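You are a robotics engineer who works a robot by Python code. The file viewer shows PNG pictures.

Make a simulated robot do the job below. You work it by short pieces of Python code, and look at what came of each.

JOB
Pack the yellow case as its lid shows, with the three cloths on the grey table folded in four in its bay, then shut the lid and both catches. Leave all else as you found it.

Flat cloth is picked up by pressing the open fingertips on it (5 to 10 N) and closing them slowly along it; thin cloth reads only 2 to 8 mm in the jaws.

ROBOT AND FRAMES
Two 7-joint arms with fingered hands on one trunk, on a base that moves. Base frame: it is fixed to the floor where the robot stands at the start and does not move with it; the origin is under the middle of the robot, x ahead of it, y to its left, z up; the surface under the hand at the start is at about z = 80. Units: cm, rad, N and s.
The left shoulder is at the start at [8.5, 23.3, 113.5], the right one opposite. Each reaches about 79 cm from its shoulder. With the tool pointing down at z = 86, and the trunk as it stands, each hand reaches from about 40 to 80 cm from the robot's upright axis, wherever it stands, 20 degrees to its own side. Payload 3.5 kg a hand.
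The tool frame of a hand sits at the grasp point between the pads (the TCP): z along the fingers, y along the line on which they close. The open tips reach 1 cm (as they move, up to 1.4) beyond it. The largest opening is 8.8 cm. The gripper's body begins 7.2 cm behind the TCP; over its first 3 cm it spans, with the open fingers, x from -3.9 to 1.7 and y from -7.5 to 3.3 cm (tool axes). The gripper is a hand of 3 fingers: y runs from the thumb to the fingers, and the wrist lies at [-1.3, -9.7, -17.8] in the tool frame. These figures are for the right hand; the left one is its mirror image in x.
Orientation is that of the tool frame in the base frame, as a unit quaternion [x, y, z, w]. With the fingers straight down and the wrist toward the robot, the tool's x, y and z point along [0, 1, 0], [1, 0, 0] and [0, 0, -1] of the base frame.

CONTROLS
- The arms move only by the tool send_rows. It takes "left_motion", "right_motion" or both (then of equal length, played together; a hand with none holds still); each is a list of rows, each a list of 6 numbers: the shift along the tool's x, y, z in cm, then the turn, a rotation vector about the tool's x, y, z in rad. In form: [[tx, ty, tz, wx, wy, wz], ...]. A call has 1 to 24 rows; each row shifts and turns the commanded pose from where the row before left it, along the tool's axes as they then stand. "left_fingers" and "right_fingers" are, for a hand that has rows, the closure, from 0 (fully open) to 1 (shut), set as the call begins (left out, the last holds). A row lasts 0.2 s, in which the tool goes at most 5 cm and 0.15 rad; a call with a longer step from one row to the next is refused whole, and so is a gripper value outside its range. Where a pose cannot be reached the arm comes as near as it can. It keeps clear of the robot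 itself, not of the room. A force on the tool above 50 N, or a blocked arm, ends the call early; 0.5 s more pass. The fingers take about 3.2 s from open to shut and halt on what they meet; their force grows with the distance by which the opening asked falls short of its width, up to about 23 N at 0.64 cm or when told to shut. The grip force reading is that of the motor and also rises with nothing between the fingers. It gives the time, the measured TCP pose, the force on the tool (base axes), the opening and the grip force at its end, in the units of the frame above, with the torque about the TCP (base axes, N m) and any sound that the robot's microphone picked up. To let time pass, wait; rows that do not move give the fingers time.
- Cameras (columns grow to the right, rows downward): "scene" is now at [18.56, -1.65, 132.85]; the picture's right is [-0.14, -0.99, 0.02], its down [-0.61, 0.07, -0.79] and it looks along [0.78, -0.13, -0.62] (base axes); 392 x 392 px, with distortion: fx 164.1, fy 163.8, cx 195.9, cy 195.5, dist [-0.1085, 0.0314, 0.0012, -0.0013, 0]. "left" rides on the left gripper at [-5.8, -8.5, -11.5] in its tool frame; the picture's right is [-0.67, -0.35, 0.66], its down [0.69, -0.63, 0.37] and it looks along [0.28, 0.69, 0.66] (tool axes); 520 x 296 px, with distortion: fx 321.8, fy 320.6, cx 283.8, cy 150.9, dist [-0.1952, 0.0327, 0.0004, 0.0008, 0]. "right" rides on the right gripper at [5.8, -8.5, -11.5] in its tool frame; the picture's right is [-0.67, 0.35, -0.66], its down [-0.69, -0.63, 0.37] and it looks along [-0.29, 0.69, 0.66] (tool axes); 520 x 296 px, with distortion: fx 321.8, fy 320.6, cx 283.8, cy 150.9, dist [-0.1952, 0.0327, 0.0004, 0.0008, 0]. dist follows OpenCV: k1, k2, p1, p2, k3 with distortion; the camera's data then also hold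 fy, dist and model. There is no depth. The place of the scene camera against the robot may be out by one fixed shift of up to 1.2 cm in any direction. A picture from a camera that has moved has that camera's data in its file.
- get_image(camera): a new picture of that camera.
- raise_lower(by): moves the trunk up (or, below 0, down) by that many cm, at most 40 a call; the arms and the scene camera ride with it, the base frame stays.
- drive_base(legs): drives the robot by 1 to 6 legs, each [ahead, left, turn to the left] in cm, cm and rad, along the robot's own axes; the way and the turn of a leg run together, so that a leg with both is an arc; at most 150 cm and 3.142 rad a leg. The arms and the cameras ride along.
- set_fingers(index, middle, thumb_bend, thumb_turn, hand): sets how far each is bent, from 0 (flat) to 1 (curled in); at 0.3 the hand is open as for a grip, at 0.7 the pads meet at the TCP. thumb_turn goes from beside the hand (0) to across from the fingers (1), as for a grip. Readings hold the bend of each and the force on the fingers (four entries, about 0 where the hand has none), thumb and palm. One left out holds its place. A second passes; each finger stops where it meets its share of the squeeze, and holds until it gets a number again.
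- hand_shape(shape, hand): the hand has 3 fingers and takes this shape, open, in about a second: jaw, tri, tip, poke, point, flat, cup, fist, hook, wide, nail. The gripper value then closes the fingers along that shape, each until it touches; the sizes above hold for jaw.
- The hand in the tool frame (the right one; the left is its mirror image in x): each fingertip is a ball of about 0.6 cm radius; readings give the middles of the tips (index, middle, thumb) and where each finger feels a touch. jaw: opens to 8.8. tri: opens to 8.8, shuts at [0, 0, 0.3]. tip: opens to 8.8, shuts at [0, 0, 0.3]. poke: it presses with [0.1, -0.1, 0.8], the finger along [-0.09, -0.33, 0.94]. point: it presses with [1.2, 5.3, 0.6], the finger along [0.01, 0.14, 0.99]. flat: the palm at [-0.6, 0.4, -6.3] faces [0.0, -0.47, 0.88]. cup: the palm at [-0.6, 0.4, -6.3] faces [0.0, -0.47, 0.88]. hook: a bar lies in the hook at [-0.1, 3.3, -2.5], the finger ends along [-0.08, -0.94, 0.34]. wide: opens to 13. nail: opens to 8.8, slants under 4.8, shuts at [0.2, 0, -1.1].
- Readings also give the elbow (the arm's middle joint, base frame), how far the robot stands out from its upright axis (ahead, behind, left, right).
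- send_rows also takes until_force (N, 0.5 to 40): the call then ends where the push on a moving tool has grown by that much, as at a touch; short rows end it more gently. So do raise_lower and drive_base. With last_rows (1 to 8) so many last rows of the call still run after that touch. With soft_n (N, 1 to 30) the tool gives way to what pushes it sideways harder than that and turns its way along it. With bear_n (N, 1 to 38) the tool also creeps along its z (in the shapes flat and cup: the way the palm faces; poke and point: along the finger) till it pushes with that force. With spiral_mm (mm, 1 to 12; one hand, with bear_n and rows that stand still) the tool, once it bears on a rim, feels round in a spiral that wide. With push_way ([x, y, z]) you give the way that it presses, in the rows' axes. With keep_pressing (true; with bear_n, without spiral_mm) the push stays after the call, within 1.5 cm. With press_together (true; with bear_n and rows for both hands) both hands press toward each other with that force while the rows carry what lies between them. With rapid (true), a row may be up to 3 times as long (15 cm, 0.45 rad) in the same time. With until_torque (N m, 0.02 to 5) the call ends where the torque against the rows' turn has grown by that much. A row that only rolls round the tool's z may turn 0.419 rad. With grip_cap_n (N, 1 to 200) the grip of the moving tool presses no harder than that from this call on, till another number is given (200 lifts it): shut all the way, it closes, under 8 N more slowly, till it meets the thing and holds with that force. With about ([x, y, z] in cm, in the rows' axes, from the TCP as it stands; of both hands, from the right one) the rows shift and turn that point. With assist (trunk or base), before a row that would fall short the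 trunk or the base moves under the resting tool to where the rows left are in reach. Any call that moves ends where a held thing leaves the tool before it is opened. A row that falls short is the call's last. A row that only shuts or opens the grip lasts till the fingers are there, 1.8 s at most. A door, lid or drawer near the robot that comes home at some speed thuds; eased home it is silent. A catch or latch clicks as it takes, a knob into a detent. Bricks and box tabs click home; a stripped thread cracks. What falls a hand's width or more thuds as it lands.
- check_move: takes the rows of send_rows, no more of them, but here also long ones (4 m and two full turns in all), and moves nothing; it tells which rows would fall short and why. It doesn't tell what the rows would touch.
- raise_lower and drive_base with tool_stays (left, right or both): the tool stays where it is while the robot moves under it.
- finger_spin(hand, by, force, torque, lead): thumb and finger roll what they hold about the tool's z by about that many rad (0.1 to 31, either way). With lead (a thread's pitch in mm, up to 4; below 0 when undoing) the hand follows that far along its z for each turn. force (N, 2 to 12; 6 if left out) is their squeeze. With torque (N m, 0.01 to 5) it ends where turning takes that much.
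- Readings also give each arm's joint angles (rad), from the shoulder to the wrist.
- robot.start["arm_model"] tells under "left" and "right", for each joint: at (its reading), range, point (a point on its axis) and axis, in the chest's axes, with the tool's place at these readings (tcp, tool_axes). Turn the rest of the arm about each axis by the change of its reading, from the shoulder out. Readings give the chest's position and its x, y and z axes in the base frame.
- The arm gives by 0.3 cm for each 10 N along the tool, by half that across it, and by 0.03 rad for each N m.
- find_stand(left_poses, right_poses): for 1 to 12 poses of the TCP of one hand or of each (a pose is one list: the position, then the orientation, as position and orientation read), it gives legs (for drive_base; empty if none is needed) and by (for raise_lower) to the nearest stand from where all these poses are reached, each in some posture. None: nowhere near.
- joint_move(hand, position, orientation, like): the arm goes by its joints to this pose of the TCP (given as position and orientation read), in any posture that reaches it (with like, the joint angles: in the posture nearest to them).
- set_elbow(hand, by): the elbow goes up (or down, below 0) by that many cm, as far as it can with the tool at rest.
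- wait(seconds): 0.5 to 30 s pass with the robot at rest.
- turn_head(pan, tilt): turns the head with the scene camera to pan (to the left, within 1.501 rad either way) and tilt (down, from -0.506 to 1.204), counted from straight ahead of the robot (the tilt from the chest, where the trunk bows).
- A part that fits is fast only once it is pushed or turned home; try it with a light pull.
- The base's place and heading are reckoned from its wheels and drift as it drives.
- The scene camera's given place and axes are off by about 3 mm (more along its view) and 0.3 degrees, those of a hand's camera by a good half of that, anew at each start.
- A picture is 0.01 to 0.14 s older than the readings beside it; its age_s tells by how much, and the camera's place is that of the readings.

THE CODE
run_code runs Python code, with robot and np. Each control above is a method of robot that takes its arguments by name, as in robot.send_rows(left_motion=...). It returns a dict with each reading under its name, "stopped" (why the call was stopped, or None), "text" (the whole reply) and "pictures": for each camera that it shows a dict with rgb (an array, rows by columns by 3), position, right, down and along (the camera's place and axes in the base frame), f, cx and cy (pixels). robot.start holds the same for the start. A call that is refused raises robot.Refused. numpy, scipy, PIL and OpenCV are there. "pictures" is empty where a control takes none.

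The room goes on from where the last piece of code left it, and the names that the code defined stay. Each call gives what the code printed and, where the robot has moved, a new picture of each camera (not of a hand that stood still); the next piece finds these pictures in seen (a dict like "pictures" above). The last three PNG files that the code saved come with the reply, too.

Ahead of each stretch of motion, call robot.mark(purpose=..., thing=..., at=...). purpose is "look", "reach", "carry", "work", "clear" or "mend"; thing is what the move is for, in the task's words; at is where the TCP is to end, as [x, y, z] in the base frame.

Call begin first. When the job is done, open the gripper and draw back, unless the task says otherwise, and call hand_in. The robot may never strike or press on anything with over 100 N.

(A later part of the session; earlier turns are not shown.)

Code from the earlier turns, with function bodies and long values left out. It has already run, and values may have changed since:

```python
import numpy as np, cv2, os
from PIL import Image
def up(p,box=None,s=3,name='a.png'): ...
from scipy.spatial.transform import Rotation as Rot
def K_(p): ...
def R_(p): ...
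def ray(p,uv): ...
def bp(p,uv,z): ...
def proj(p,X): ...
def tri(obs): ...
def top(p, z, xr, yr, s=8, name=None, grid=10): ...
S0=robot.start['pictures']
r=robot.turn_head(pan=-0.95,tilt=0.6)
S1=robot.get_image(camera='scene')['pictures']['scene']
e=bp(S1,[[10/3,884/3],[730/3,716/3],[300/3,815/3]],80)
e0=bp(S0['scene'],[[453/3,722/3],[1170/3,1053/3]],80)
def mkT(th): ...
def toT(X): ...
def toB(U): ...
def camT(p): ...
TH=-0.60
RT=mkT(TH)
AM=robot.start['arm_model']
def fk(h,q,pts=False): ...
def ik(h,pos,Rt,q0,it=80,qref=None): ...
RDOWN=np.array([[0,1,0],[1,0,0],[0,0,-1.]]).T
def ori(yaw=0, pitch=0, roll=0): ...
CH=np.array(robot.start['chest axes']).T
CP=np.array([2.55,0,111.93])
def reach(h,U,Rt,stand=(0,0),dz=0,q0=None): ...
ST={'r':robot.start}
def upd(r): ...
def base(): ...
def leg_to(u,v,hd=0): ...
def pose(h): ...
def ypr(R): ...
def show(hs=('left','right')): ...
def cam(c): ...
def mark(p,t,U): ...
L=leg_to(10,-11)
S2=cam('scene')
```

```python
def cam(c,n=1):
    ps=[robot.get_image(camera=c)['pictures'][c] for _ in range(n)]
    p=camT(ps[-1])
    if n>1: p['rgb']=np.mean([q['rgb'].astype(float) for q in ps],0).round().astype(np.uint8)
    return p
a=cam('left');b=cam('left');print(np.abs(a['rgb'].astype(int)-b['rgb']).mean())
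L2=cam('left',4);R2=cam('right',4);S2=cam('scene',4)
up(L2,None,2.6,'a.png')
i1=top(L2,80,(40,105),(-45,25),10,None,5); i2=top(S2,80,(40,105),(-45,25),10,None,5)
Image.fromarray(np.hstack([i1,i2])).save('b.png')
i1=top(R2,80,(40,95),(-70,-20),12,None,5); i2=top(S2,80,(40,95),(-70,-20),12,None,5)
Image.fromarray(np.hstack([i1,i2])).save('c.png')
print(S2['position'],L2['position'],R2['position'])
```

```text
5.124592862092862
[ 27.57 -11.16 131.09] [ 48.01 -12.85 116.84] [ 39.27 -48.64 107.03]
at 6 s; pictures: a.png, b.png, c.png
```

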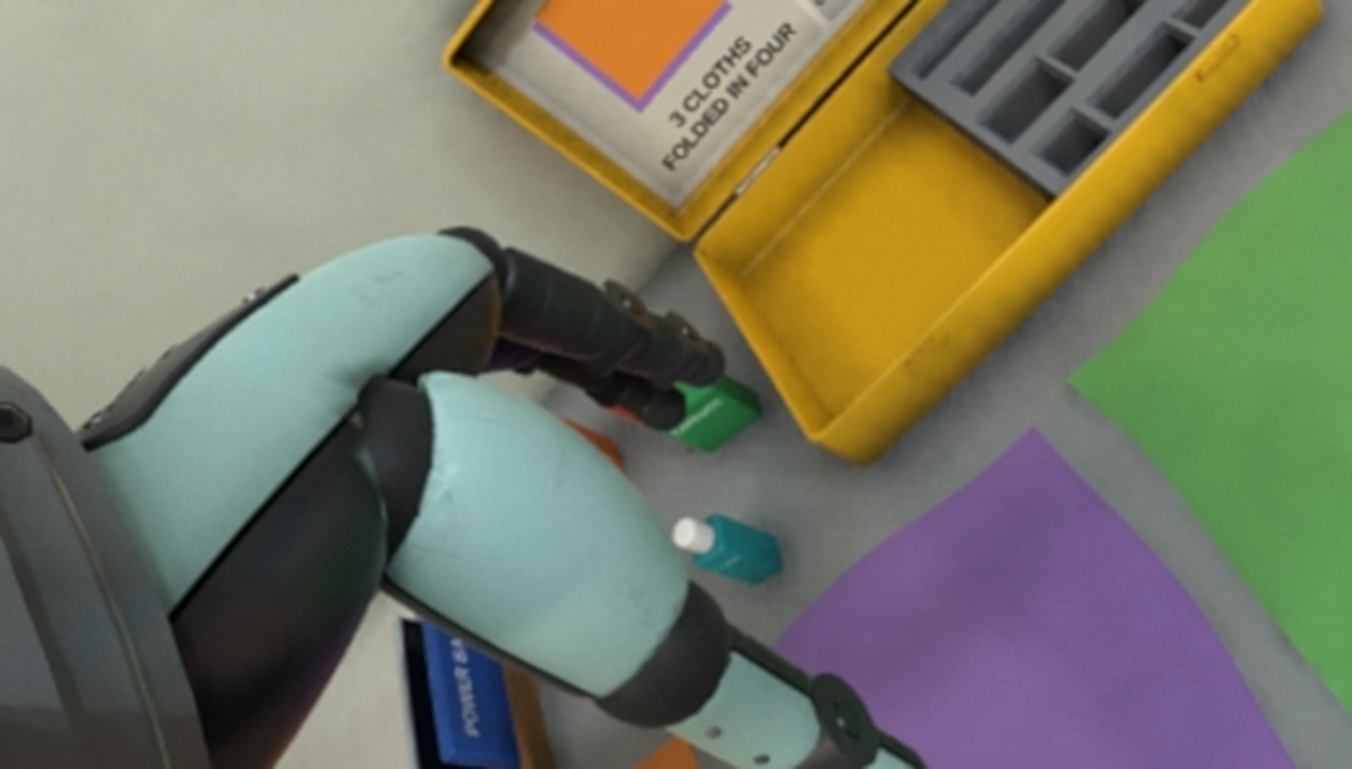

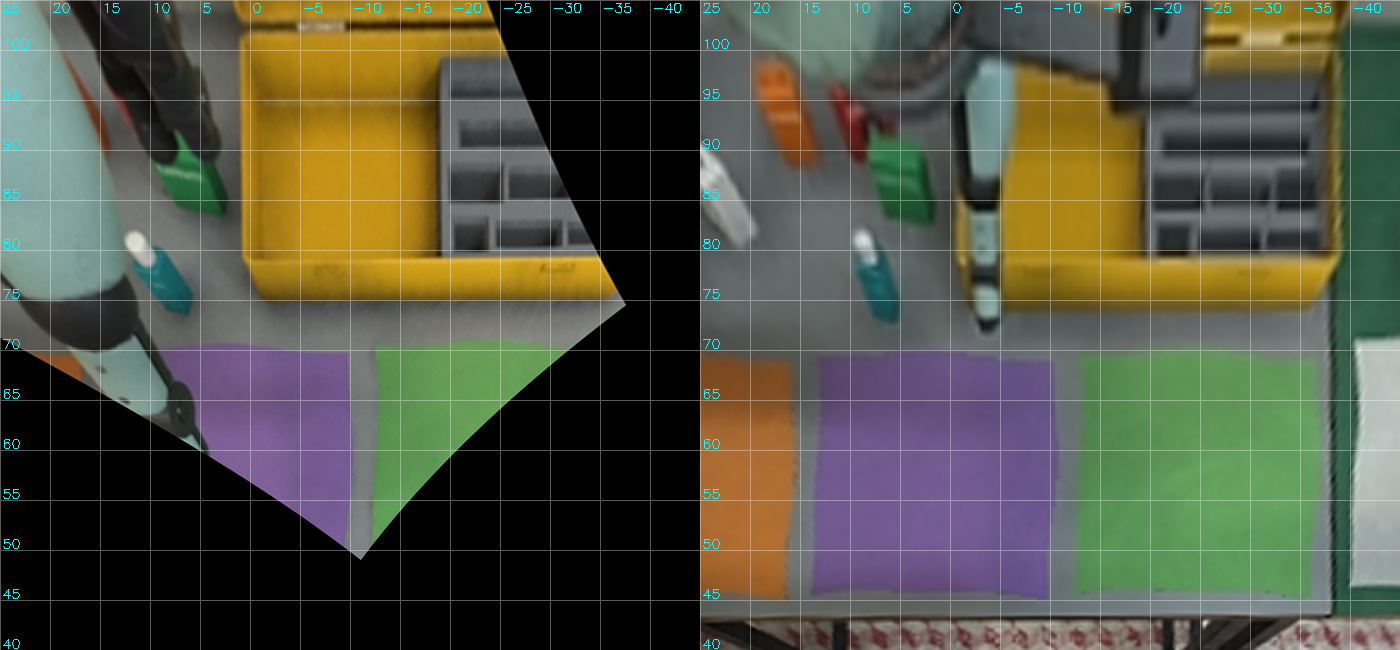

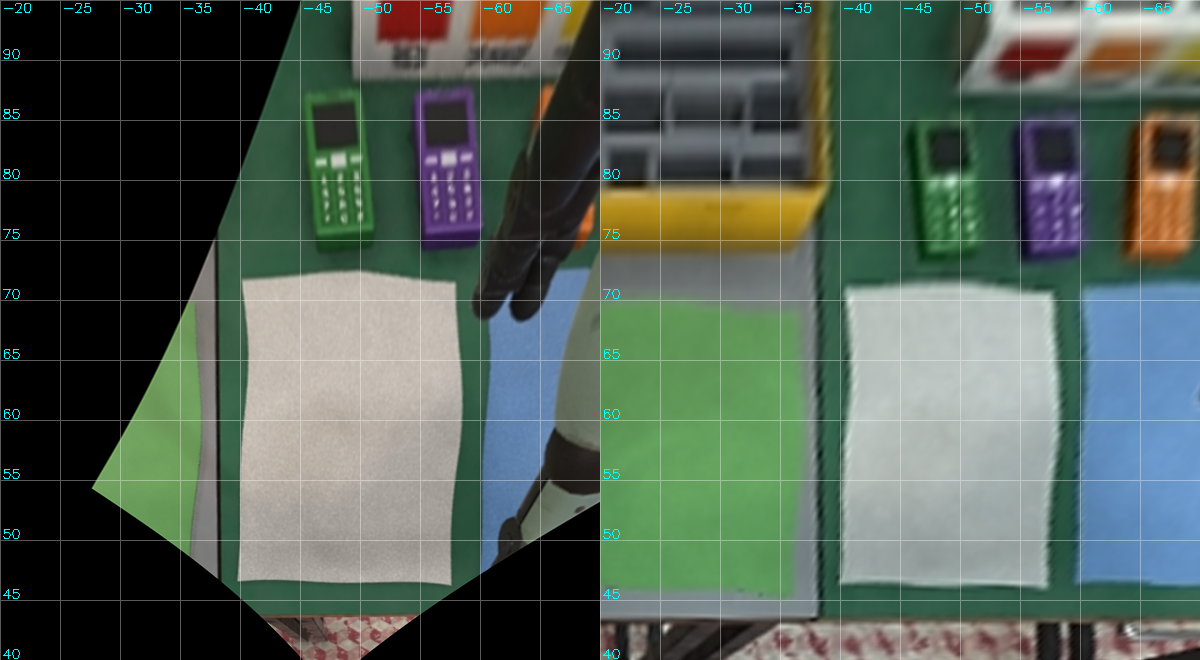

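```python
from scipy.interpolate import PchipInterpolator
from scipy.spatial.transform import RotationSpline
def dense(start,wps):
    P=[np.array(start[0],float)];Rs=[start[1]]
    for w in wps:
        P.append(np.array(w[0],float)); Rs.append(Rs[-1] if w[1] is None else w[1])
    P=np.array(P)
    seg=[max(np.linalg.norm(P[i+1]-P[i])/4.6,Rot.from_matrix(Rs[i].T@Rs[i+1]).magnitude()/0.14,1e-3) for i in range(len(P)-1)]
    s=np.r_[0,np.cumsum(seg)]; t=np.linspace(0,s[-1],400)
    Pd=PchipInterpolator(s,P)(t)
    mid=Rot.from_matrix(Rs).mean()
    rv=np.array([(mid.inv()*Rot.from_matrix(R)).as_rotvec() for R in Rs])
    Rd=mid*Rot.from_rotvec(PchipInterpolator(s,rv)(t))
    e=np.maximum(np.linalg.norm(np.diff(Pd,axis=0),axis=1)/4.6,(Rd[:-1].inv()*Rd[1:]).magnitude()/0.14)+1e-9
    return Pd,Rd,np.r_[0,np.cumsum(e)]
def ease(n,on=True):
    w=np.ones(n)
    if on and n>=5: w[0]=0.45;w[1]=0.85;w[-1]=0.35;w[-2]=0.75
    elif on and n>=3: w[0]=0.6;w[-1]=0.5
    return np.r_[0,np.cumsum(w)]/w.sum()
def sample(D,n,on=True):
    Pd,Rd,c=D; f=np.interp(ease(n,on)*c[-1],c,np.arange(len(c))); out=[]
    for x in f:
        i=min(int(x),len(c)-2);a=x-i
        out.append((Pd[i]*(1-a)+Pd[i+1]*a,(Rd[i]*Rot.from_rotvec(a*(Rd[i].inv()*Rd[i+1]).as_rotvec())).as_matrix()))
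    return out
def rows_of(ps):
    return [[float(x) for x in np.r_[a[1].T@(b[0]-a[0]),Rot.from_matrix(a[1].T@b[1]).as_rotvec()]] for a,b in zip(ps[:-1],ps[1:])]
def plan(left=None,right=None,speed=0.85,n=None,on=True,starts={}):
    D={h:dense(starts.get(h) or pose(h),w) for h,w in (('left',left),('right',right)) if w is not None}
    L=max(d[2][-1] for d in D.values())
    if n is None:
        n=1
        while L*np.diff(ease(n,on)).max()>speed: n+=1
    return {h+'_motion':rows_of(sample(d,n,on)) for h,d in D.items()}
def chk(left=None,right=None,**k):
    m=plan(left,right,**k); n=len(list(m.values())[0])
    if n>24: m=plan(left,right,n=24,on=False)
    r=robot.check_move(**m); print('check',n,'rows:',r['text']); return r
def go(left=None,right=None,speed=0.85,n=None,on=True,hold=0,quiet=False,lf=None,rf=None,**kw):
    m=plan(left,right,speed,n,on)
    for k in m: m[k]=m[k]+[[0.]*6]*hold
    N=len(list(m.values())[0]); nc=int(np.ceil(N/24)); per=int(np.ceil(N/nc))
    for i in range(0,N,per):
        a={k:v[i:i+per] for k,v in m.items()}
        if i==0:
            if lf is not None: a['left_fingers']=lf
            if rf is not None: a['right_fingers']=rf
        r=upd(robot.send_rows(**a,**kw))
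        if r['stopped']: break
    if not quiet:
        print('rows',N); show([k[:-7] for k in m])
    return r
O0=ori()
chk(left=[([48.6,-14.3,88],O0),([48.6,-14.3,79.8],O0),([52,-14.3,88],O0),([58,-14.3,91],ori(0,-.2)),([66,-14.3,82],ori(0,-.45))],
    right=[([48.6,-33.8,88],O0),([48.6,-33.8,79.8],O0),([52,-33.8,88],O0),([58,-33.8,91],ori(0,-.2)),([66,-33.8,82],ori(0,-.45))])
```

```text
check 18 rows: right hand would fall short: row 5, 15, 16, 17, 18 (row 5: joint 2, 4 at its end (1 is at the shoulder); short by 2.2 cm and 0.0 rad; another posture of the arm reaches the last pose; with assist the robot looks for a place from which the rows are in reach)
left fingertips at the last pose, as now bent (base frame): [[49.6, -51.8, 79.8], [50.5, -50.6, 79.7], [42.6, -46.4, 84.2]]
right fingertips at the last pose, as now bent (base frame): [[39.2, -67.1, 79.9], [38.5, -68.3, 79.8], [31.6, -62.5, 84.3]]
at 6 s; pictures: scene
```

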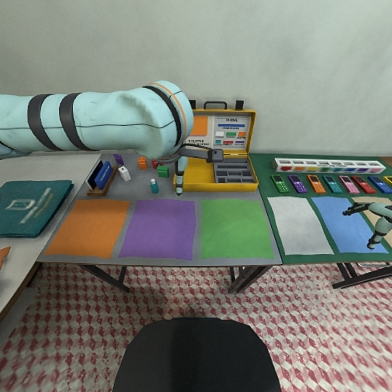

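```python
def chest():
    r=ST['r']; return toT(r['chest position']), RT.T@np.array(r['chest axes']).T
def margin(h,q):
    lo,hi=np.array(AM[h]['range']).T; return np.minimum(q-lo,hi-q)
def sols(h,U,Rt,n=40,ch=None,seed=0):
    cp,cr=ch or chest(); rng=np.random.default_rng(seed); lo,hi=np.array(AM[h]['range']).T; out=[]
    for i in range(n):
        q,ep,er=ik(h,cr.T@(np.array(U)-cp),cr.T@Rt,rng.uniform(lo,hi),it=60)
        if ep<0.05 and er<0.01: out.append((q,cp+cr@fk(h,q)[2][3]))
    return out
for h,U,O in (('right',[48.6,-33.8,80],O0),('right',[66,-33.8,82],ori(0,-.4)),('left',[48.6,-14.3,80],O0),('left',[66,-14.3,82],ori(0,-.4))):
    s=sols(h,U,O); s.sort(key=lambda a:a[1][2]); print(h,U)
    for q,e in s: print('  ',q,'elb',e,'m %.2f'%margin(h,q).min())
```

```text
right [48.6, -33.8, 80]
   [ 0.06 -0.14  0.09  2.41  0.61 -2.01  0.52] elb [ 15.68 -30.97  81.39] m 0.10
   [ 0.06  0.16 -0.05  2.41  0.73 -2.01  0.83] elb [ 15.73 -39.68  81.46] m 0.10
   [ 0.06  0.24 -0.08  2.41  0.76 -2.    0.91] elb [ 15.97 -41.81  81.86] m 0.10
   [ 0.08 -0.26  0.15  2.41  2.38  2.    2.21] elb [ 16.05 -27.73  82.01] m 0.10
   [ 0.07  0.31 -0.12  2.41  0.78 -1.99  0.98] elb [ 16.3  -43.85  82.4 ] m 0.10
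   [ 0.1  -0.36  0.2   2.42  0.51 -1.98  0.28] elb [ 16.55 -25.01  82.83] m 0.04
   [ 0.08  0.37 -0.14  2.41  0.8  -1.98  1.04] elb [ 16.63 -45.51  82.95] m 0.10
   [ 0.1  -0.37  0.21  2.42  0.5  -1.98  0.26] elb [ 16.63 -24.61  82.97] m 0.03
   [ 1.73  1.24 -2.25  2.44  0.59 -1.29  2.5 ] elb [ 39.44 -55.8  117.68] m 0.07
   [ 1.95  1.07 -2.52  2.43  0.5  -1.23  2.74] elb [ 42.36 -51.19 121.33] m 0.04
   [ 1.96  1.06 -2.54  2.43  0.5  -1.23  2.75] elb [ 42.49 -50.93 121.48] m 0.03
right [66, -33.8, 82]
   [ 0.82  0.23  0.08  1.48  1.09 -2.39  1.04] elb [ 38.3  -38.46  89.79] m 0.48
   [ 0.82  0.24  0.06  1.48  1.1  -2.38  1.05] elb [ 38.31 -38.81  89.86] m 0.48
   [ 0.89 -0.04  0.42  1.49  0.68 -2.38  0.72] elb [ 38.36 -30.85  89.91] m 0.36
   [ 0.89 -0.05  0.43  1.49  2.02  2.38  2.07] elb [ 38.37 -30.69  89.95] m 0.35
   [ 0.94 -0.14  0.56  1.49  0.49 -2.32  0.57] elb [ 38.56 -28.15  90.76] m 0.26
   [ 0.82  0.38 -0.09  1.48  1.24 -2.31  1.14] elb [ 38.52 -42.16  90.94] m 0.55
   [ 0.83  0.39 -0.1   1.48  1.24 -2.3   1.14] elb [ 38.54 -42.4   91.05] m 0.56
   [ 1.06 -0.27  0.81  1.5   1.79  2.18  1.93] elb [ 39.07 -24.13  93.  ] m 0.13
   [ 1.1   0.9  -0.89  1.5  -2.57  1.68 -2.9 ] elb [ 40.98 -52.24 102.67] m 0.10
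   [ 1.18  0.95 -1.03  1.5   1.63 -1.58  1.26] elb [ 41.46 -52.67 104.89] m 1.01
   [ 1.27  0.99 -1.19  1.5  -2.32  1.46 -2.74] elb [ 42.   -52.81 107.3 ] m 0.26
   [ 2.03 -0.21  2.46  1.49 -1.2  -1.09 -0.63] elb [ 44.31 -18.6  115.04] m 0.11
   [ 2.06 -0.17  2.52  1.49 -1.26 -1.03 -0.65] elb [ 44.56 -19.15 116.06] m 0.04
   [ 1.89  0.93 -2.18  1.5  -1.58  0.8  -2.48] elb [ 45.04 -47.38 119.88] m 0.38
   [ 1.99  0.86 -2.36  1.5   2.09 -0.66  0.99] elb [ 45.54 -45.1  121.75] m 0.21
   [ 2.01  0.84 -2.41  1.49  2.14 -0.63  0.95] elb [ 45.66 -44.42 122.2 ] m 0.16
   [ 2.01  0.83 -2.42  1.49  2.15 -0.62  0.95] elb [ 45.69 -44.25 122.3 ] m 0.15
   [ 2.06  0.77 -2.53  1.49  2.28 -0.54  0.84] elb [ 45.97 -42.42 123.28] m 0.04
left [48.6, -14.3, 80]
   [ 0.24 -0.28 -0.69  1.99  1.86  2.03  2.97] elb [19.61  2.41 83.16] m 0.03
   [ 0.52  0.   -0.85  2.    0.56 -2.33  1.74] elb [28.06  9.41 83.5 ] m 0.40
   [ 0.17 -0.37 -0.66  1.98 -0.04 -1.94  1.05] elb [17.62  0.34 83.88] m 0.04
   [ 0.16 -0.37 -0.66  1.98 -0.05 -1.93  1.05] elb [17.53  0.24 83.92] m 0.03
   [ 0.16 -0.37 -0.66  1.98 -0.05 -1.93  1.04] elb [17.51  0.22 83.93] m 0.03
   [ 0.16 -0.37 -0.66  1.98 -0.05 -1.93  1.04] elb [17.5   0.21 83.93] m 0.03
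   [ 0.68  0.12 -0.96  2.01  2.11  2.41 -2.96] elb [32.56 12.13 85.46] m 0.04
   [ 0.71  0.15 -0.98  2.01  0.84 -2.42  2.07] elb [33.59 12.66 86.07] m 0.45
   [ 1.44  0.4  -1.57  2.02  1.27 -2.04  2.67] elb [ 47.08  13.87 103.72] m 0.33
   [ 1.84  0.33 -1.9   2.02 -2.83  1.64 -1.31] elb [ 48.29   8.49 114.34] m 0.03
   [ 1.91  0.3  -1.96  2.02 -2.77  1.56 -1.22] elb [ 47.97   7.11 116.15] m 0.10
   [ 2.11  0.19 -2.12  2.01  1.28 -1.32  2.93] elb [ 46.01   2.56 120.85] m 0.07
   [ 2.14  0.17 -2.14  2.01  1.28 -1.28  2.94] elb [ 45.57   1.8  121.48] m 0.06
   [ 2.72 -0.37 -2.48  1.98 -2.45  0.5   0.07] elb [ 31.01 -12.98 125.4 ] m 0.03
left [66, -14.3, 82]
   [ 1.11 -0.24 -0.06  1.05  0.6  -2.11  1.2 ] elb [39.7   0.51 94.98] m 0.16
   [ 1.11 -0.3   0.06  1.05  0.47 -2.09  1.12] elb [38.93 -0.91 95.09] m 0.10
   [ 1.12 -0.15 -0.21  1.05  0.77 -2.12  1.3 ] elb [40.79  2.4  95.17] m 0.25
   [ 1.12 -0.37  0.18  1.05  2.09  2.06  2.79] elb [38.24 -2.27 95.39] m 0.04
   [ 1.12 -0.37  0.18  1.05  2.08  2.06  2.79] elb [38.22 -2.32 95.41] m 0.03
   [ 1.12 -0.37  0.18  1.05  2.08  2.06  2.79] elb [38.2  -2.36 95.42] m 0.03
   [ 1.17 -0.01 -0.46  1.05  1.03 -2.07  1.43] elb [42.76  5.43 96.39] m 0.39
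   [ 1.27  0.14 -0.75  1.06  1.28 -1.95  1.53] elb [44.88  8.18 99.02] m 0.54
   [ 1.28  0.15 -0.77  1.06  1.3  -1.93  1.53] elb [45.07  8.39 99.33] m 0.55
   [ 1.47  0.28 -1.18  1.07  1.57 -1.67  1.57] elb [ 47.28  10.21 104.6 ] m 0.68
   [ 1.49  0.29 -1.22  1.07 -2.52  1.64 -2.55] elb [ 47.46  10.24 105.25] m 0.34
   [ 1.64  0.33 -1.5   1.07 -2.19  1.43 -2.41] elb [ 48.2    9.89 109.23] m 0.59
   [ 1.95  0.25 -2.09  1.07 -1.46  1.   -2.3 ] elb [ 47.65   5.68 116.56] m 0.48
   [ 1.96  0.24 -2.12  1.07  2.24 -0.98  1.36] elb [ 47.54   5.35 116.86] m 0.45
   [ 1.99  0.22 -2.18  1.07  2.3  -0.94  1.33] elb [ 47.32   4.73 117.37] m 0.39
at 6 s; pictures: none, as the robot has not moved
```

```python
def ikm(h,pos,Rt,q0,ez=None,it=60,ch=None):
    # IK in table frame with null-space pull away from limits (and to an elbow height)
    cp,cr=ch or chest(); P=cr.T@(np.array(pos,float)-cp); R=cr.T@Rt
    lo,hi=np.array(AM[h]['range']).T
    q,ep,er=ik(h,P,R,q0)
    def cost(q):
        m=np.minimum(q-lo,hi-q); c=np.sum(0.05/(m+0.05))
        if ez is not None: c+=((cp+cr@fk(h,q)[2][3])[2]-ez)**2/200
        return c
    st=0.15
    for k in range(it):
        p,_,Pj,A=fk(h,q); J=np.vstack([np.cross(A,p-Pj).T/30,A.T]); n=np.linalg.svd(J)[2][-1]
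        best=(cost(q),q,ep,er)
        for sg in (1,-1):
            q2,e1,e2=ik(h,P,R,q+sg*st*n,it=8)
            if e1<max(0.05,ep) and e2<max(0.005,er) and cost(q2)<best[0]-1e-4: best=(cost(q2),q2,e1,e2)
        if best[1] is q:
            break
        _,q,ep,er=best
    return q,ep,er,cp+cr@fk(h,q)[2][3]
QN={'right':np.array([1.18,0.95,-1.03,1.5,1.63,-1.58,1.26]),'left':np.array([1.47,0.5,-1.18,1.5,1.57,-1.67,1.57])}
cp,cr=chest()
for dz in (0,6):
  for h,U,O in (('right',[48.6,-33.8,80],O0),('right',[48.6,-33.8,88],O0),('right',[58,-33.8,91],ori(0,-.2)),('right',[66,-33.8,82],ori(0,-.4)),('left',[48.6,-14.3,80],O0),('left',[66,-14.3,82],ori(0,-.4))):
    q,ep,er,e=ikm(h,U,O,QN[h],105,ch=(cp+[0,0,dz],cr)); print(dz,h,U,q,'err %.2f %.3f'%(ep,er),e,'m %.2f'%margin(h,q).min())
```

```text
0 right [48.6, -33.8, 80] [ 0.72  1.3  -1.06  2.45  0.81 -1.53  1.93] err 0.00 0.000 [ 29.8  -61.58 104.09] m 0.06
0 right [48.6, -33.8, 88] [ 0.32  0.27  0.    2.48  1.28 -2.62  1.37] err 1.40 0.022 [ 24.42 -42.37  82.99] m 0.03
0 right [58, -33.8, 91] [ 0.97  1.15 -0.68  2.11  1.62 -1.86  1.63] err 0.00 0.000 [ 35.9  -58.31 105.35] m 0.41
0 right [66, -33.8, 82] [ 1.18  0.95 -1.03  1.5   1.63 -1.58  1.26] err 0.00 0.000 [ 41.46 -52.67 104.89] m 1.01
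0 left [48.6, -14.3, 80] [ 1.46  0.4  -1.59  2.02  1.27 -2.02  2.68] err 0.00 0.000 [ 47.26  13.68 104.3 ] m 0.32
0 left [66, -14.3, 82] [ 1.48  0.29 -1.21  1.07  1.59 -1.65  1.57] err 0.00 0.000 [ 47.41  10.25 105.05] m 0.69
6 right [48.6, -33.8, 80] [ 0.52  1.16 -1.    2.3   0.62 -1.45  1.81] err 0.00 0.000 [ 27.33 -60.47 104.59] m 0.21
6 right [48.6, -33.8, 88] [ 0.4   1.11 -0.6   2.47  0.96 -1.74  1.71] err 0.00 0.000 [ 25.63 -60.44 103.38] m 0.04
6 right [58, -33.8, 91] [ 0.78  1.03 -0.62  2.06  1.42 -1.83  1.54] err 0.00 0.000 [ 34.32 -57.22 105.77] m 0.45
6 right [66, -33.8, 82] [ 0.98  0.8  -0.83  1.4   1.43 -1.6   1.16] err 0.00 0.000 [ 40.02 -50.7  104.57] m 1.11
6 left [48.6, -14.3, 80] [ 1.3   0.35 -1.63  1.9   1.06 -1.94  2.58] err 0.00 0.000 [ 45.33  13.95 105.28] m 0.42
6 left [66, -14.3, 82] [ 1.3   0.17 -1.02  0.94  1.31 -1.63  1.45] err 0.00 0.000 [ 45.15   8.39 105.5 ] m 0.57
at 6 s; pictures: none, as the robot has not moved
```

```python
def jmove(h,U,O,like=None):
    k={} if like is None else {'like':[float(x) for x in like]}
    r=upd(robot.joint_move(hand=h,position=[float(x) for x in toB(U)],orientation=[float(x) for x in Rot.from_matrix(RT@O).as_quat()],**k)); show([h]); print('  q',r[h+'_joint angles']); return r
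def Q(h): return np.array(ST['r'][h+'_joint angles'])
mark('reach','green cloth',[48.6,-33.8,83])
upd(robot.raise_lower(by=6)); show(); print(ST['r']['chest axes'])
q,ep,er,e=ikm('right',[53,-35,89],O0,QN['right'],108); print(q,ep,er,e)
jmove('right',[53,-35,89],O0,q)
chk(left=[([52,-13,93],O0),([48.6,-14.3,83],O0)],right=[([48.6,-33.8,83],O0)])
```

```text
t 7.0 stopped None base [ 10.14 -11.21   0.01] chest [ 10.32 -11.26 118.19]
  left [ 56.48  -7.01 111.22] ypr [0.006, -0.004, 0.005] F [0.6  0.53 0.2 ] gap 8.78 grip 0.0 ff [0.0, 0.0, 0.1, 0.0, 0.1, 0.0] elb [ 41.28  22.19 133.6 ]
  right [ 47.79 -54.43 101.38] ypr [0.006, -0.005, 0.003] F [ 0.97 -0.18  1.  ] gap 8.78 grip 0.1 ff [0.0, 0.0, 0.0, 0.0, 0.1, 0.0] elb [ 14.99 -58.93 136.5 ]
[[0.8237, -0.557, -0.1058], [0.5603, 0.8283, 0.0015], [0.0868, -0.0605, 0.9944]]
[ 0.57  1.15 -0.73  2.26  1.02 -1.57  1.61] 0.0006860751438957481 1.5368912415780553e-05 [ 27.6  -60.33 106.99]
t 9.7 stopped None base [ 10.15 -11.21   0.01] chest [ 10.36 -11.18 118.11]
  right [ 52.99 -35.04  89.02] ypr [0.003, -0.002, 0.001] F [ 0.19 -1.69  0.4 ] gap 8.78 grip 0.2 ff [0.0, 0.1, 0.0, 0.1, 0.0, 0.0] elb [ 27.52 -60.41 106.99]
  q [0.565, 1.155, -0.717, 2.276, 1.028, -1.576, 1.614]
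check 10 rows: every row is in reach
left fingertips at the last pose, as now bent (base frame): [[35.7, -42.4, 83.0], [36.6, -41.3, 82.9], [27.8, -36.4, 83.1]]
right fingertips at the last pose, as now bent (base frame): [[25.4, -57.7, 82.8], [24.7, -58.9, 82.7], [17.0, -52.5, 82.8]]
at 10 s; pictures: scene, right, left
```

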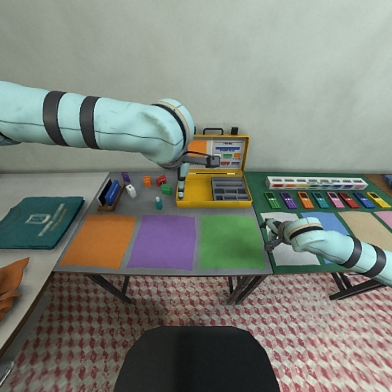

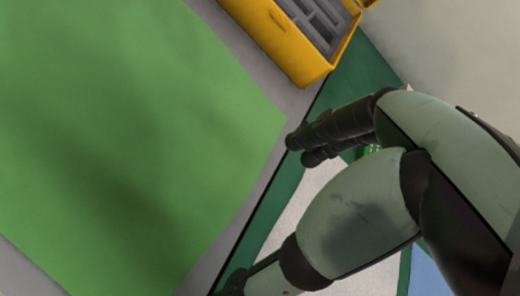

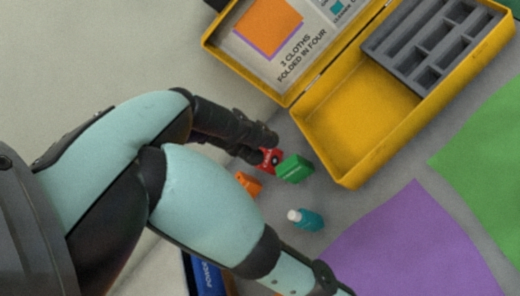

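```python
L3=cam('left',4);R3=cam('right',4);S3=cam('scene',4)
go(left=[([52,-13,93],O0),([48.6,-14.3,83.2],O0)],right=[([48.6,-33.8,83.2],O0)],lf=0.58,rf=0.58)
print(ST['r']['left_fingertips'],ST['r']['right_fingertips'],Q('left'),Q('right'))
L4=cam('left',3);R4=cam('right',3);S4=cam('scene',3)
i1=top(L4,80.1,(40,75),(-42,0),14,None,2); i2=top(R4,80.1,(40,75),(-42,0),14,None,2)
Image.fromarray(np.hstack([i1,i2])).save('b.png')
up(S4,(130,100,330,300),5,'a.png')
```

```text
rows 10
t 13.0 stopped None base [ 10.15 -11.21   0.01] chest [ 10.34 -11.22 118.11]
  left [ 48.45 -14.32  83.43] ypr [-0.003, -0.002, 0.001] F [-0.04  0.94  0.8 ] gap 3.67 grip 0.0 ff [0.1, 0.0, 0.1, 0.1, 0.0, 0.1] elb [ 46.08  10.57 116.2 ]
  right [ 48.64 -33.75  83.17] ypr [-0.006, -0.002, 0.001] F [1.41 0.24 0.  ] gap 3.7 grip 0.0 ff [0.0, 0.0, 0.0, 0.1, 0.1, 0.1] elb [ 24.49 -59.7  103.2 ]
  >> left joints allow a turn about the tool's z of: [3.316, -0.349]
  >> right joints allow a turn about the tool's z of: [1.396, -5.236]
[[-0.47, 2.41, 0.32], [0.96, 2.36, 0.26], [-0.03, -2.47, 0.21]] [[0.56, 2.42, 0.24], [-0.87, 2.42, 0.25], [0.02, -2.5, 0.17]] [ 1.61  0.33 -1.85  1.92  1.2  -1.67  2.71] [ 0.4   1.07 -0.8   2.31  0.77 -1.56  1.68]
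at 13 s; pictures: scene, right, left, b.png, a.png
```

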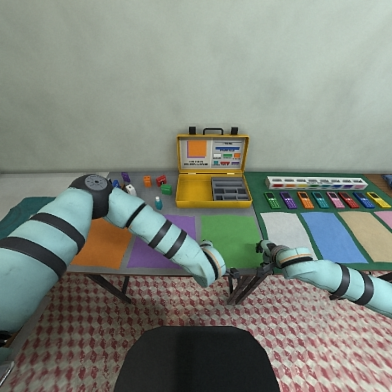

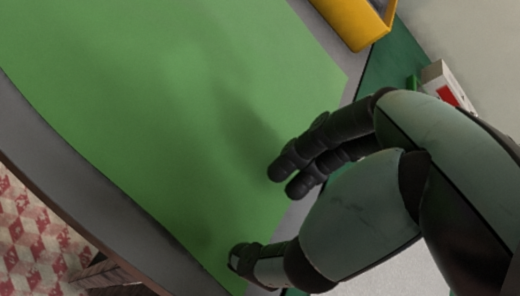

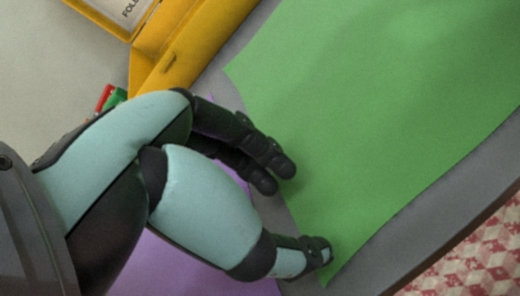

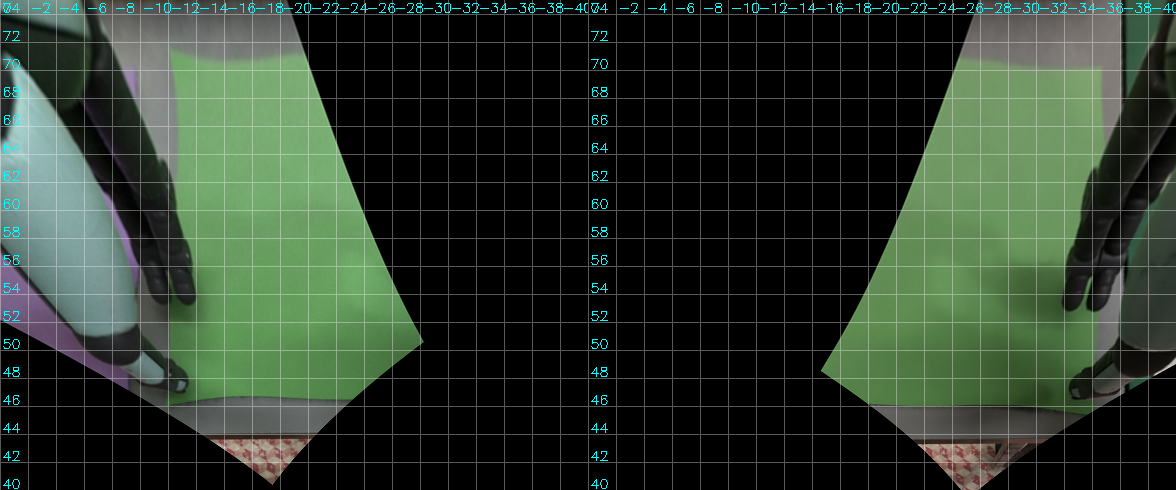

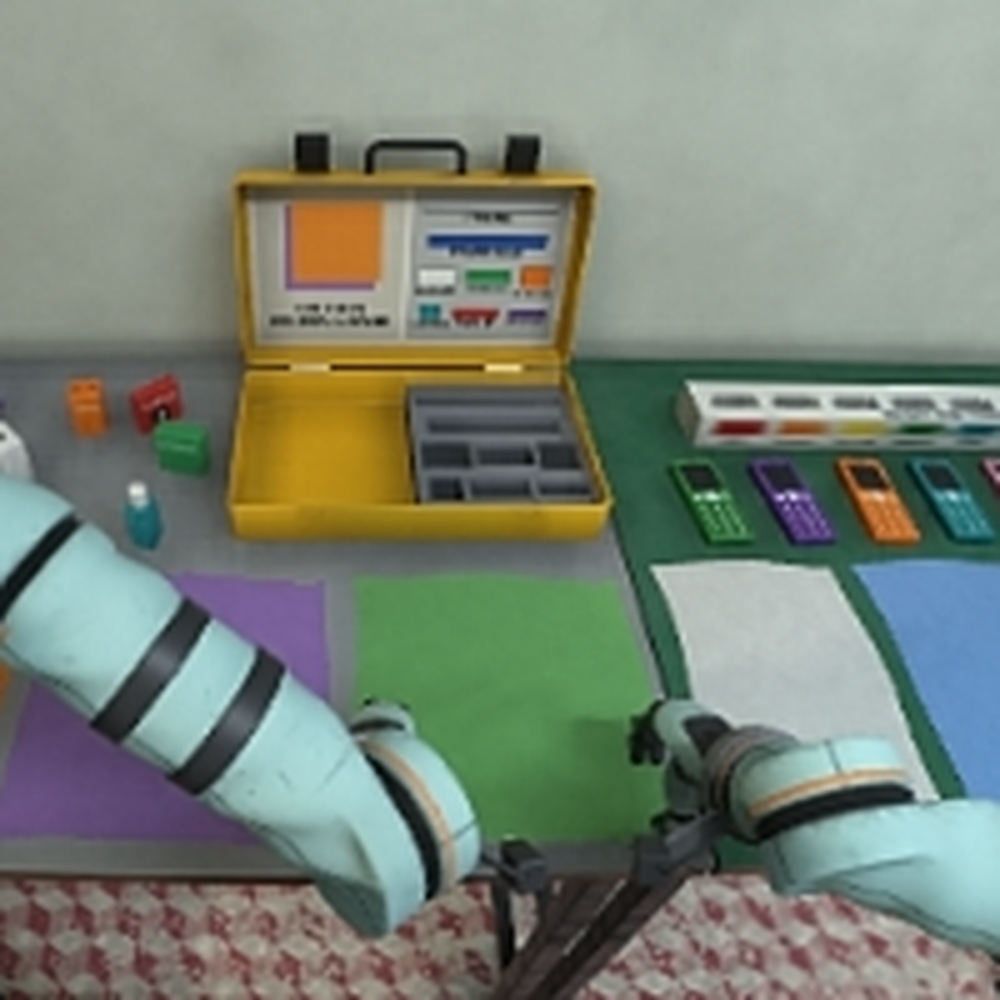

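```python
mark('reach','green cloth',[48.6,-34.1,80.9])
go(left=[([49.2,-14.1,81.5],O0)],right=[([48.6,-34.1,81.5],O0)],n=3,quiet=True)
Z=[[0.]*6]
upd(robot.send_rows(left_motion=Z*5,right_motion=Z*5,bear_n=7)); show()
print(ST['r']['left_fingertips'],ST['r']['right_fingertips'])
```

```text
t 15.5 stopped None base [ 10.15 -11.21   0.01] chest [ 10.24 -11.19 118.12]
  left [ 49.21 -14.12  81.02] ypr [0.001, 0.002, -0.005] F [0.37 1.22 7.1 ] gap 3.7 grip 0.1 ff [0.0, 0.1, 0.1, 0.1, 0.0, 0.0] elb [ 45.83  10.76 114.2 ]
  right [ 48.55 -34.06  81.02] ypr [0.003, 0.007, 0.001] F [ 1.11 -0.21  5.4 ] gap 3.75 grip 0.1 ff [0.0, 0.0, 0.0, 0.0, 0.1, 0.0] elb [ 23.65 -59.54 102.5 ]
  >> left joints allow a turn about the tool's z of: [3.491, -0.349]
  >> right joints allow a turn about the tool's z of: [1.571, -0.873]
[[-0.47, 2.41, 0.32], [0.96, 2.36, 0.26], [-0.03, -2.47, 0.21]] [[0.56, 2.42, 0.24], [-0.87, 2.42, 0.25], [0.02, -2.5, 0.17]]
at 15 s; pictures: scene, right, left
```

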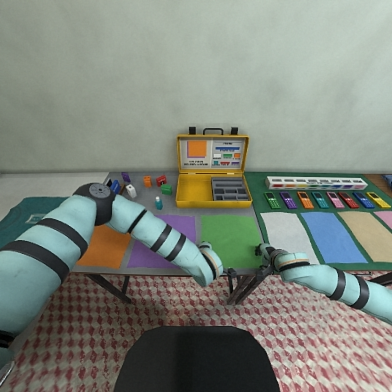

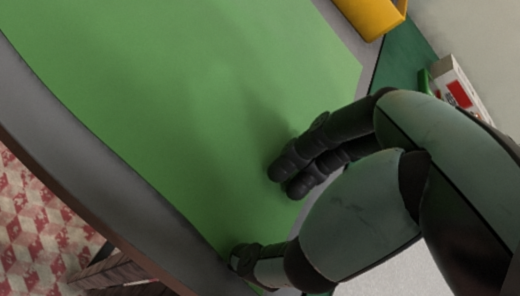

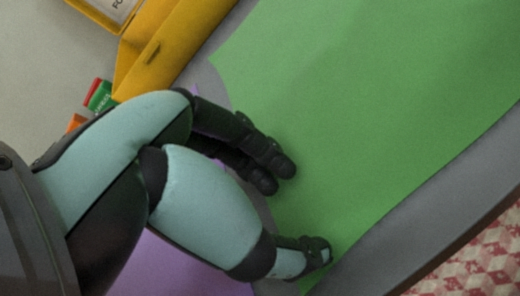

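```python
mark('work','green cloth',[48.6,-34.1,81])
upd(robot.send_rows(left_motion=Z*8,right_motion=Z*8,bear_n=7,left_fingers=1,right_fingers=1)); show()
print(ST['r']['left_fingertips'],ST['r']['right_fingertips'])
def both(name='a.png',s=2,n=2):
    a=cam('left',n);b=cam('right',n)
    im=np.vstack([a['rgb'],b['rgb']]); Image.fromarray(im).resize((int(520*s),int(592*s)),Image.LANCZOS).save(name); return a,b
_=both()
```

```text
t 19.6 stopped None base [ 10.15 -11.21   0.01] chest [ 10.2  -11.17 118.12]
  left [ 49.23 -14.15  81.12] ypr [0.003, 0.001, -0.007] F [0.22 0.03 6.1 ] gap 0.0 grip 23.2 ff [0.1, 0.0, 0.1, 0.0, 0.1, 0.1] elb [ 45.83  10.76 114.3 ]
  right [ 48.6  -34.06  81.12] ypr [0.003, 0.007, 0.001] F [0.83 0.2  7.5 ] gap 0.0 grip 23.1 ff [0.1, 0.1, 0.1, 0.0, 0.0, 0.0] elb [ 23.65 -59.54 102.5 ]
  >> left joints allow a turn about the tool's z of: [3.491, -0.349]
  >> right joints allow a turn about the tool's z of: [1.571, -0.873]
[[-0.58, 0.23, 0.35], [0.82, 0.0, 0.24], [0.02, -0.54, 0.25]] [[0.63, 0.15, 0.33], [-0.86, -0.16, 0.09], [0.06, -0.95, 0.35]]
at 20 s; pictures: scene, right, left, a.png
```

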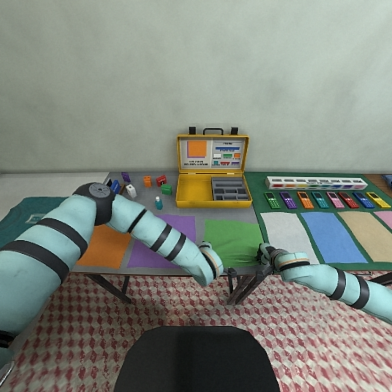

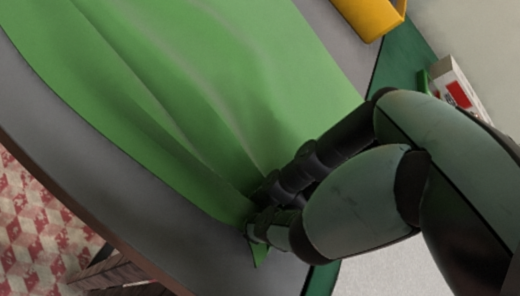

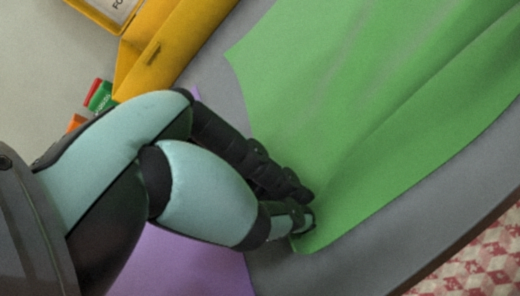

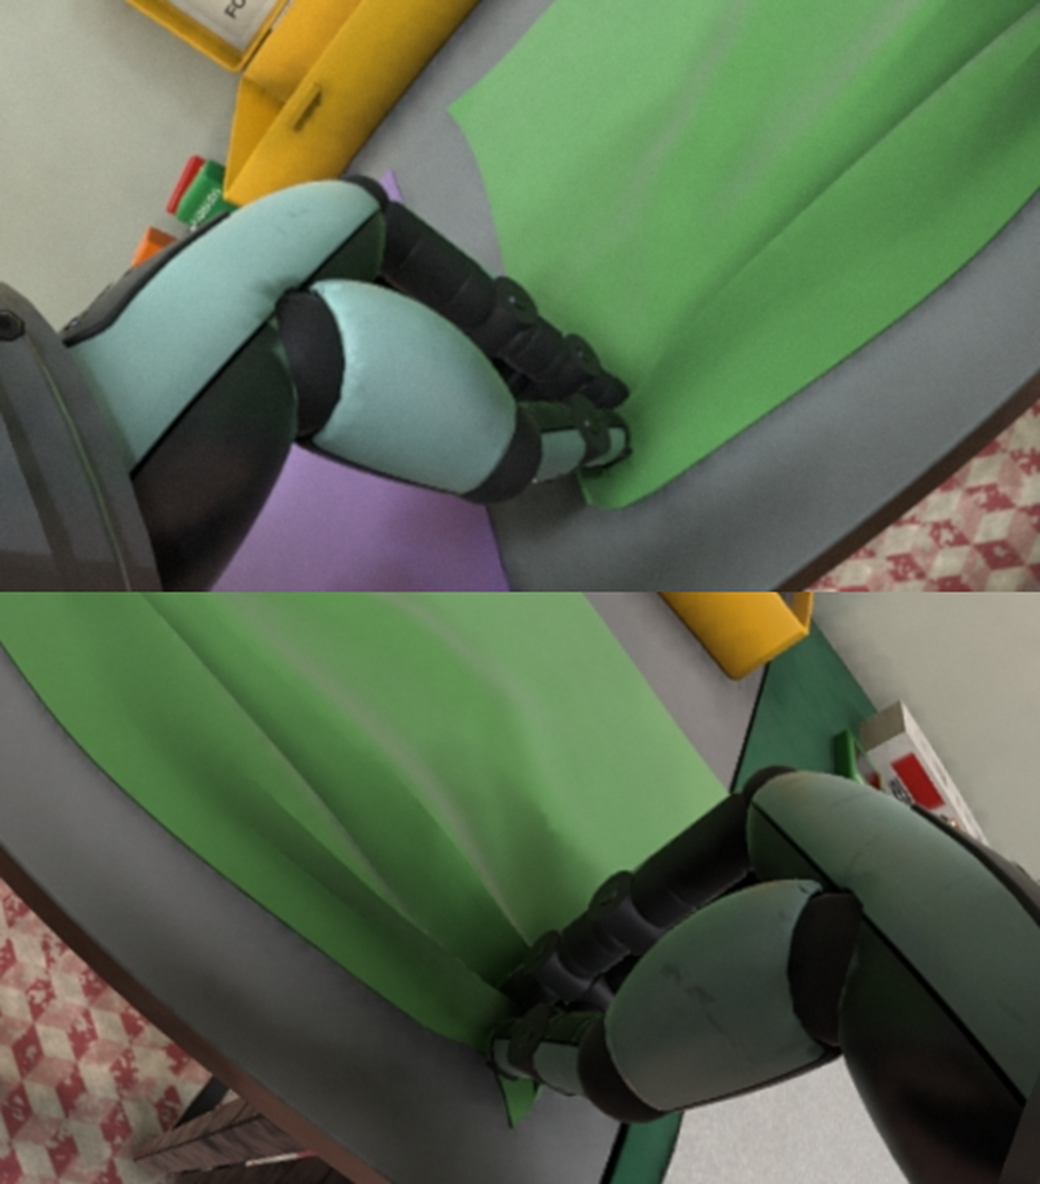

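```python
mark('work','green cloth',[56,-34.1,89.5])
def two(vl,vr,pts): return dict(left=[([u,vl,z],ori(0,p)) for u,z,p in pts],right=[([u,vr,z],ori(0,p)) for u,z,p in pts])
go(**two(-14.1,-34.1,[(50,85,0),(53,88.2,-.05),(56.5,89.3,-.12)]),n=8)
def view(xr=(40,80),yr=(-45,0),s=11,z=80.2,name='b.png',grid=2):
    global VL,VR,VS
    VL=cam('left',2);VR=cam('right',2);VS=cam('scene',3)
    Image.fromarray(np.hstack([top(p,z,xr,yr,s,None,grid) for p in (VL,VS,VR)])).save(name)
_=both(); view(grid=5)
```

```text
rows 8
t 21.8 stopped None base [ 10.15 -11.21   0.01] chest [ 10.44 -11.2  118.11]
  left [ 56.49 -14.1   89.02] ypr [-0.001, -0.123, 0.003] F [-0.44 -0.42  0.5 ] gap 0.0 grip 22.9 ff [0.0, 0.0, 0.0, 0.1, 0.1, 0.0] elb [ 46.33  13.4  119.6 ]
  right [ 56.52 -34.13  89.07] ypr [-0.001, -0.127, -0.001] F [ 0.41  0.64 -0.3 ] gap 0.0 grip 23.2 ff [0.0, 0.0, 0.1, 0.0, 0.1, 0.0] elb [ 31.35 -58.04 106.6 ]
  >> left joints allow a turn about the tool's z of: [2.793, -1.047]
  >> right joints allow a turn about the tool's z of: [0.873, -2.618]
at 22 s; pictures: scene, right, left, a.png, b.png
```

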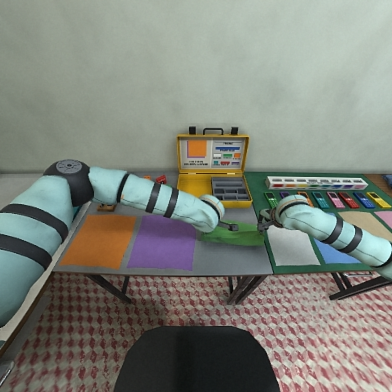

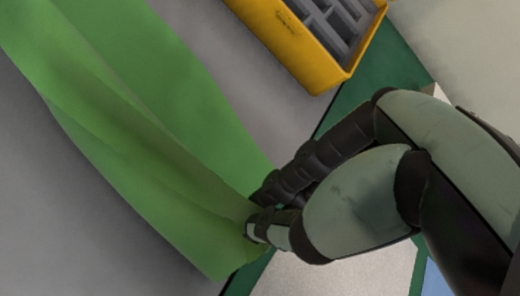

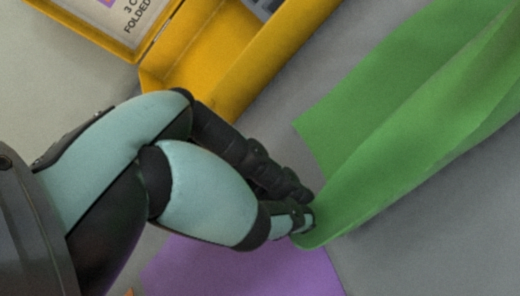

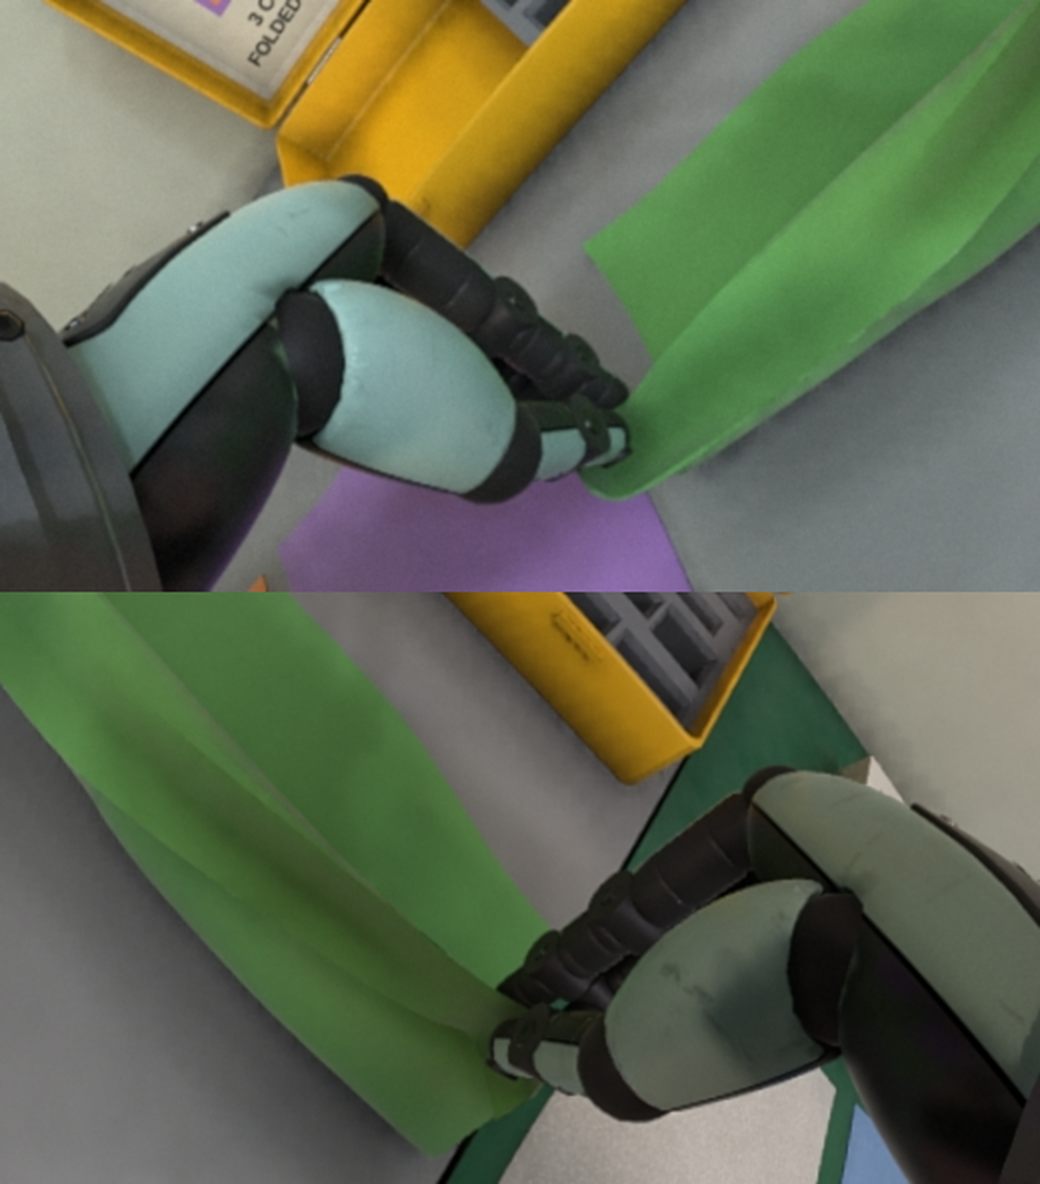

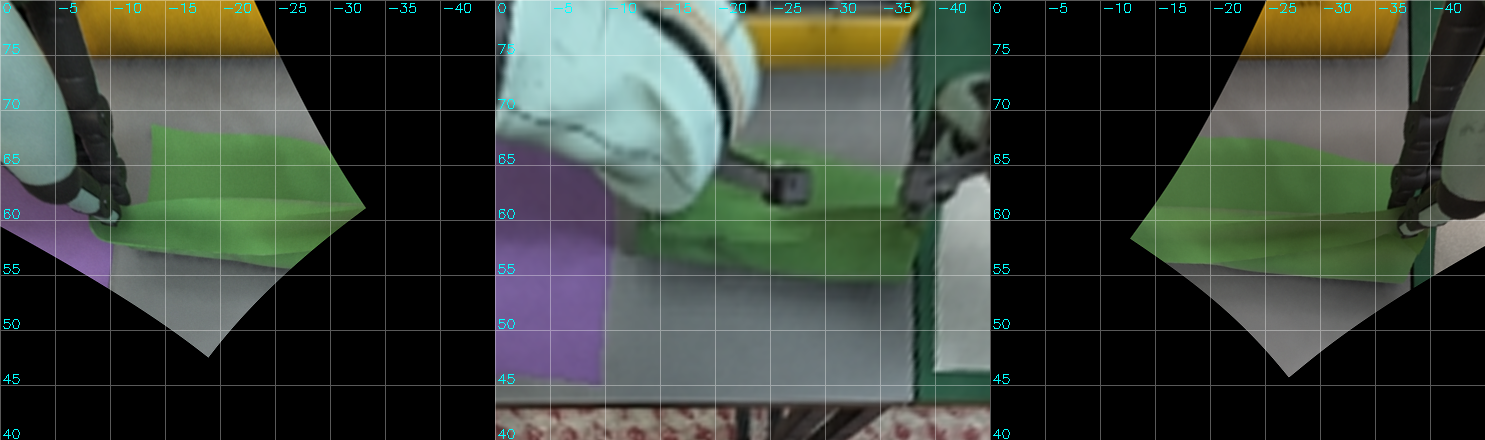

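```python
mark('work','green cloth',[63,-34.8,82.3])
W=dict(left=[([62,-14.6,87.5],ori(0,-.3)),([66.3,-15,82.4],ori(0,-.45))],right=[([60,-34.5,87.5],ori(0,-.3)),([63.2,-34.8,82.4],ori(0,-.45))])
r=chk(**W)
if 'every row' in r['text']:
    go(**W,n=8)
_=both(); view(grid=5)
```

```text
check 5 rows: every row is in reach
left fingertips at the last pose, as now bent (base frame): [[45.9, -50.3, 82.0], [46.6, -49.0, 82.3], [45.6, -49.5, 82.4]]
right fingertips at the last pose, as now bent (base frame): [[32.9, -63.9, 82.0], [31.9, -65.1, 82.4], [31.8, -63.8, 82.5]]
rows 8
t 24.0 stopped None base [ 10.15 -11.21   0.01] chest [ 10.48 -11.21 118.13]
  left [ 66.41 -15.    82.4 ] ypr [0.003, -0.447, 0.001] F [-0.16  2.19  0.6 ] gap 0.0 grip 23.1 ff [0.0, 0.0, 0.0, 0.0, 0.0, 0.0] elb [ 44.08   4.11 111.5 ]
  right [ 63.22 -34.76  82.32] ypr [0.003, -0.447, 0.001] F [ 0.95 -0.32  1.1 ] gap 0.0 grip 22.5 ff [0.1, 0.0, 0.1, 0.0, 0.1, 0.0] elb [ 37.48 -51.06 104.9 ]
  >> left joints allow a turn about the tool's z of: [0.698, -0.175]
  >> right joints allow a turn about the tool's z of: [1.571, -1.396]
at 24 s; pictures: scene, right, left, a.png, b.png
```

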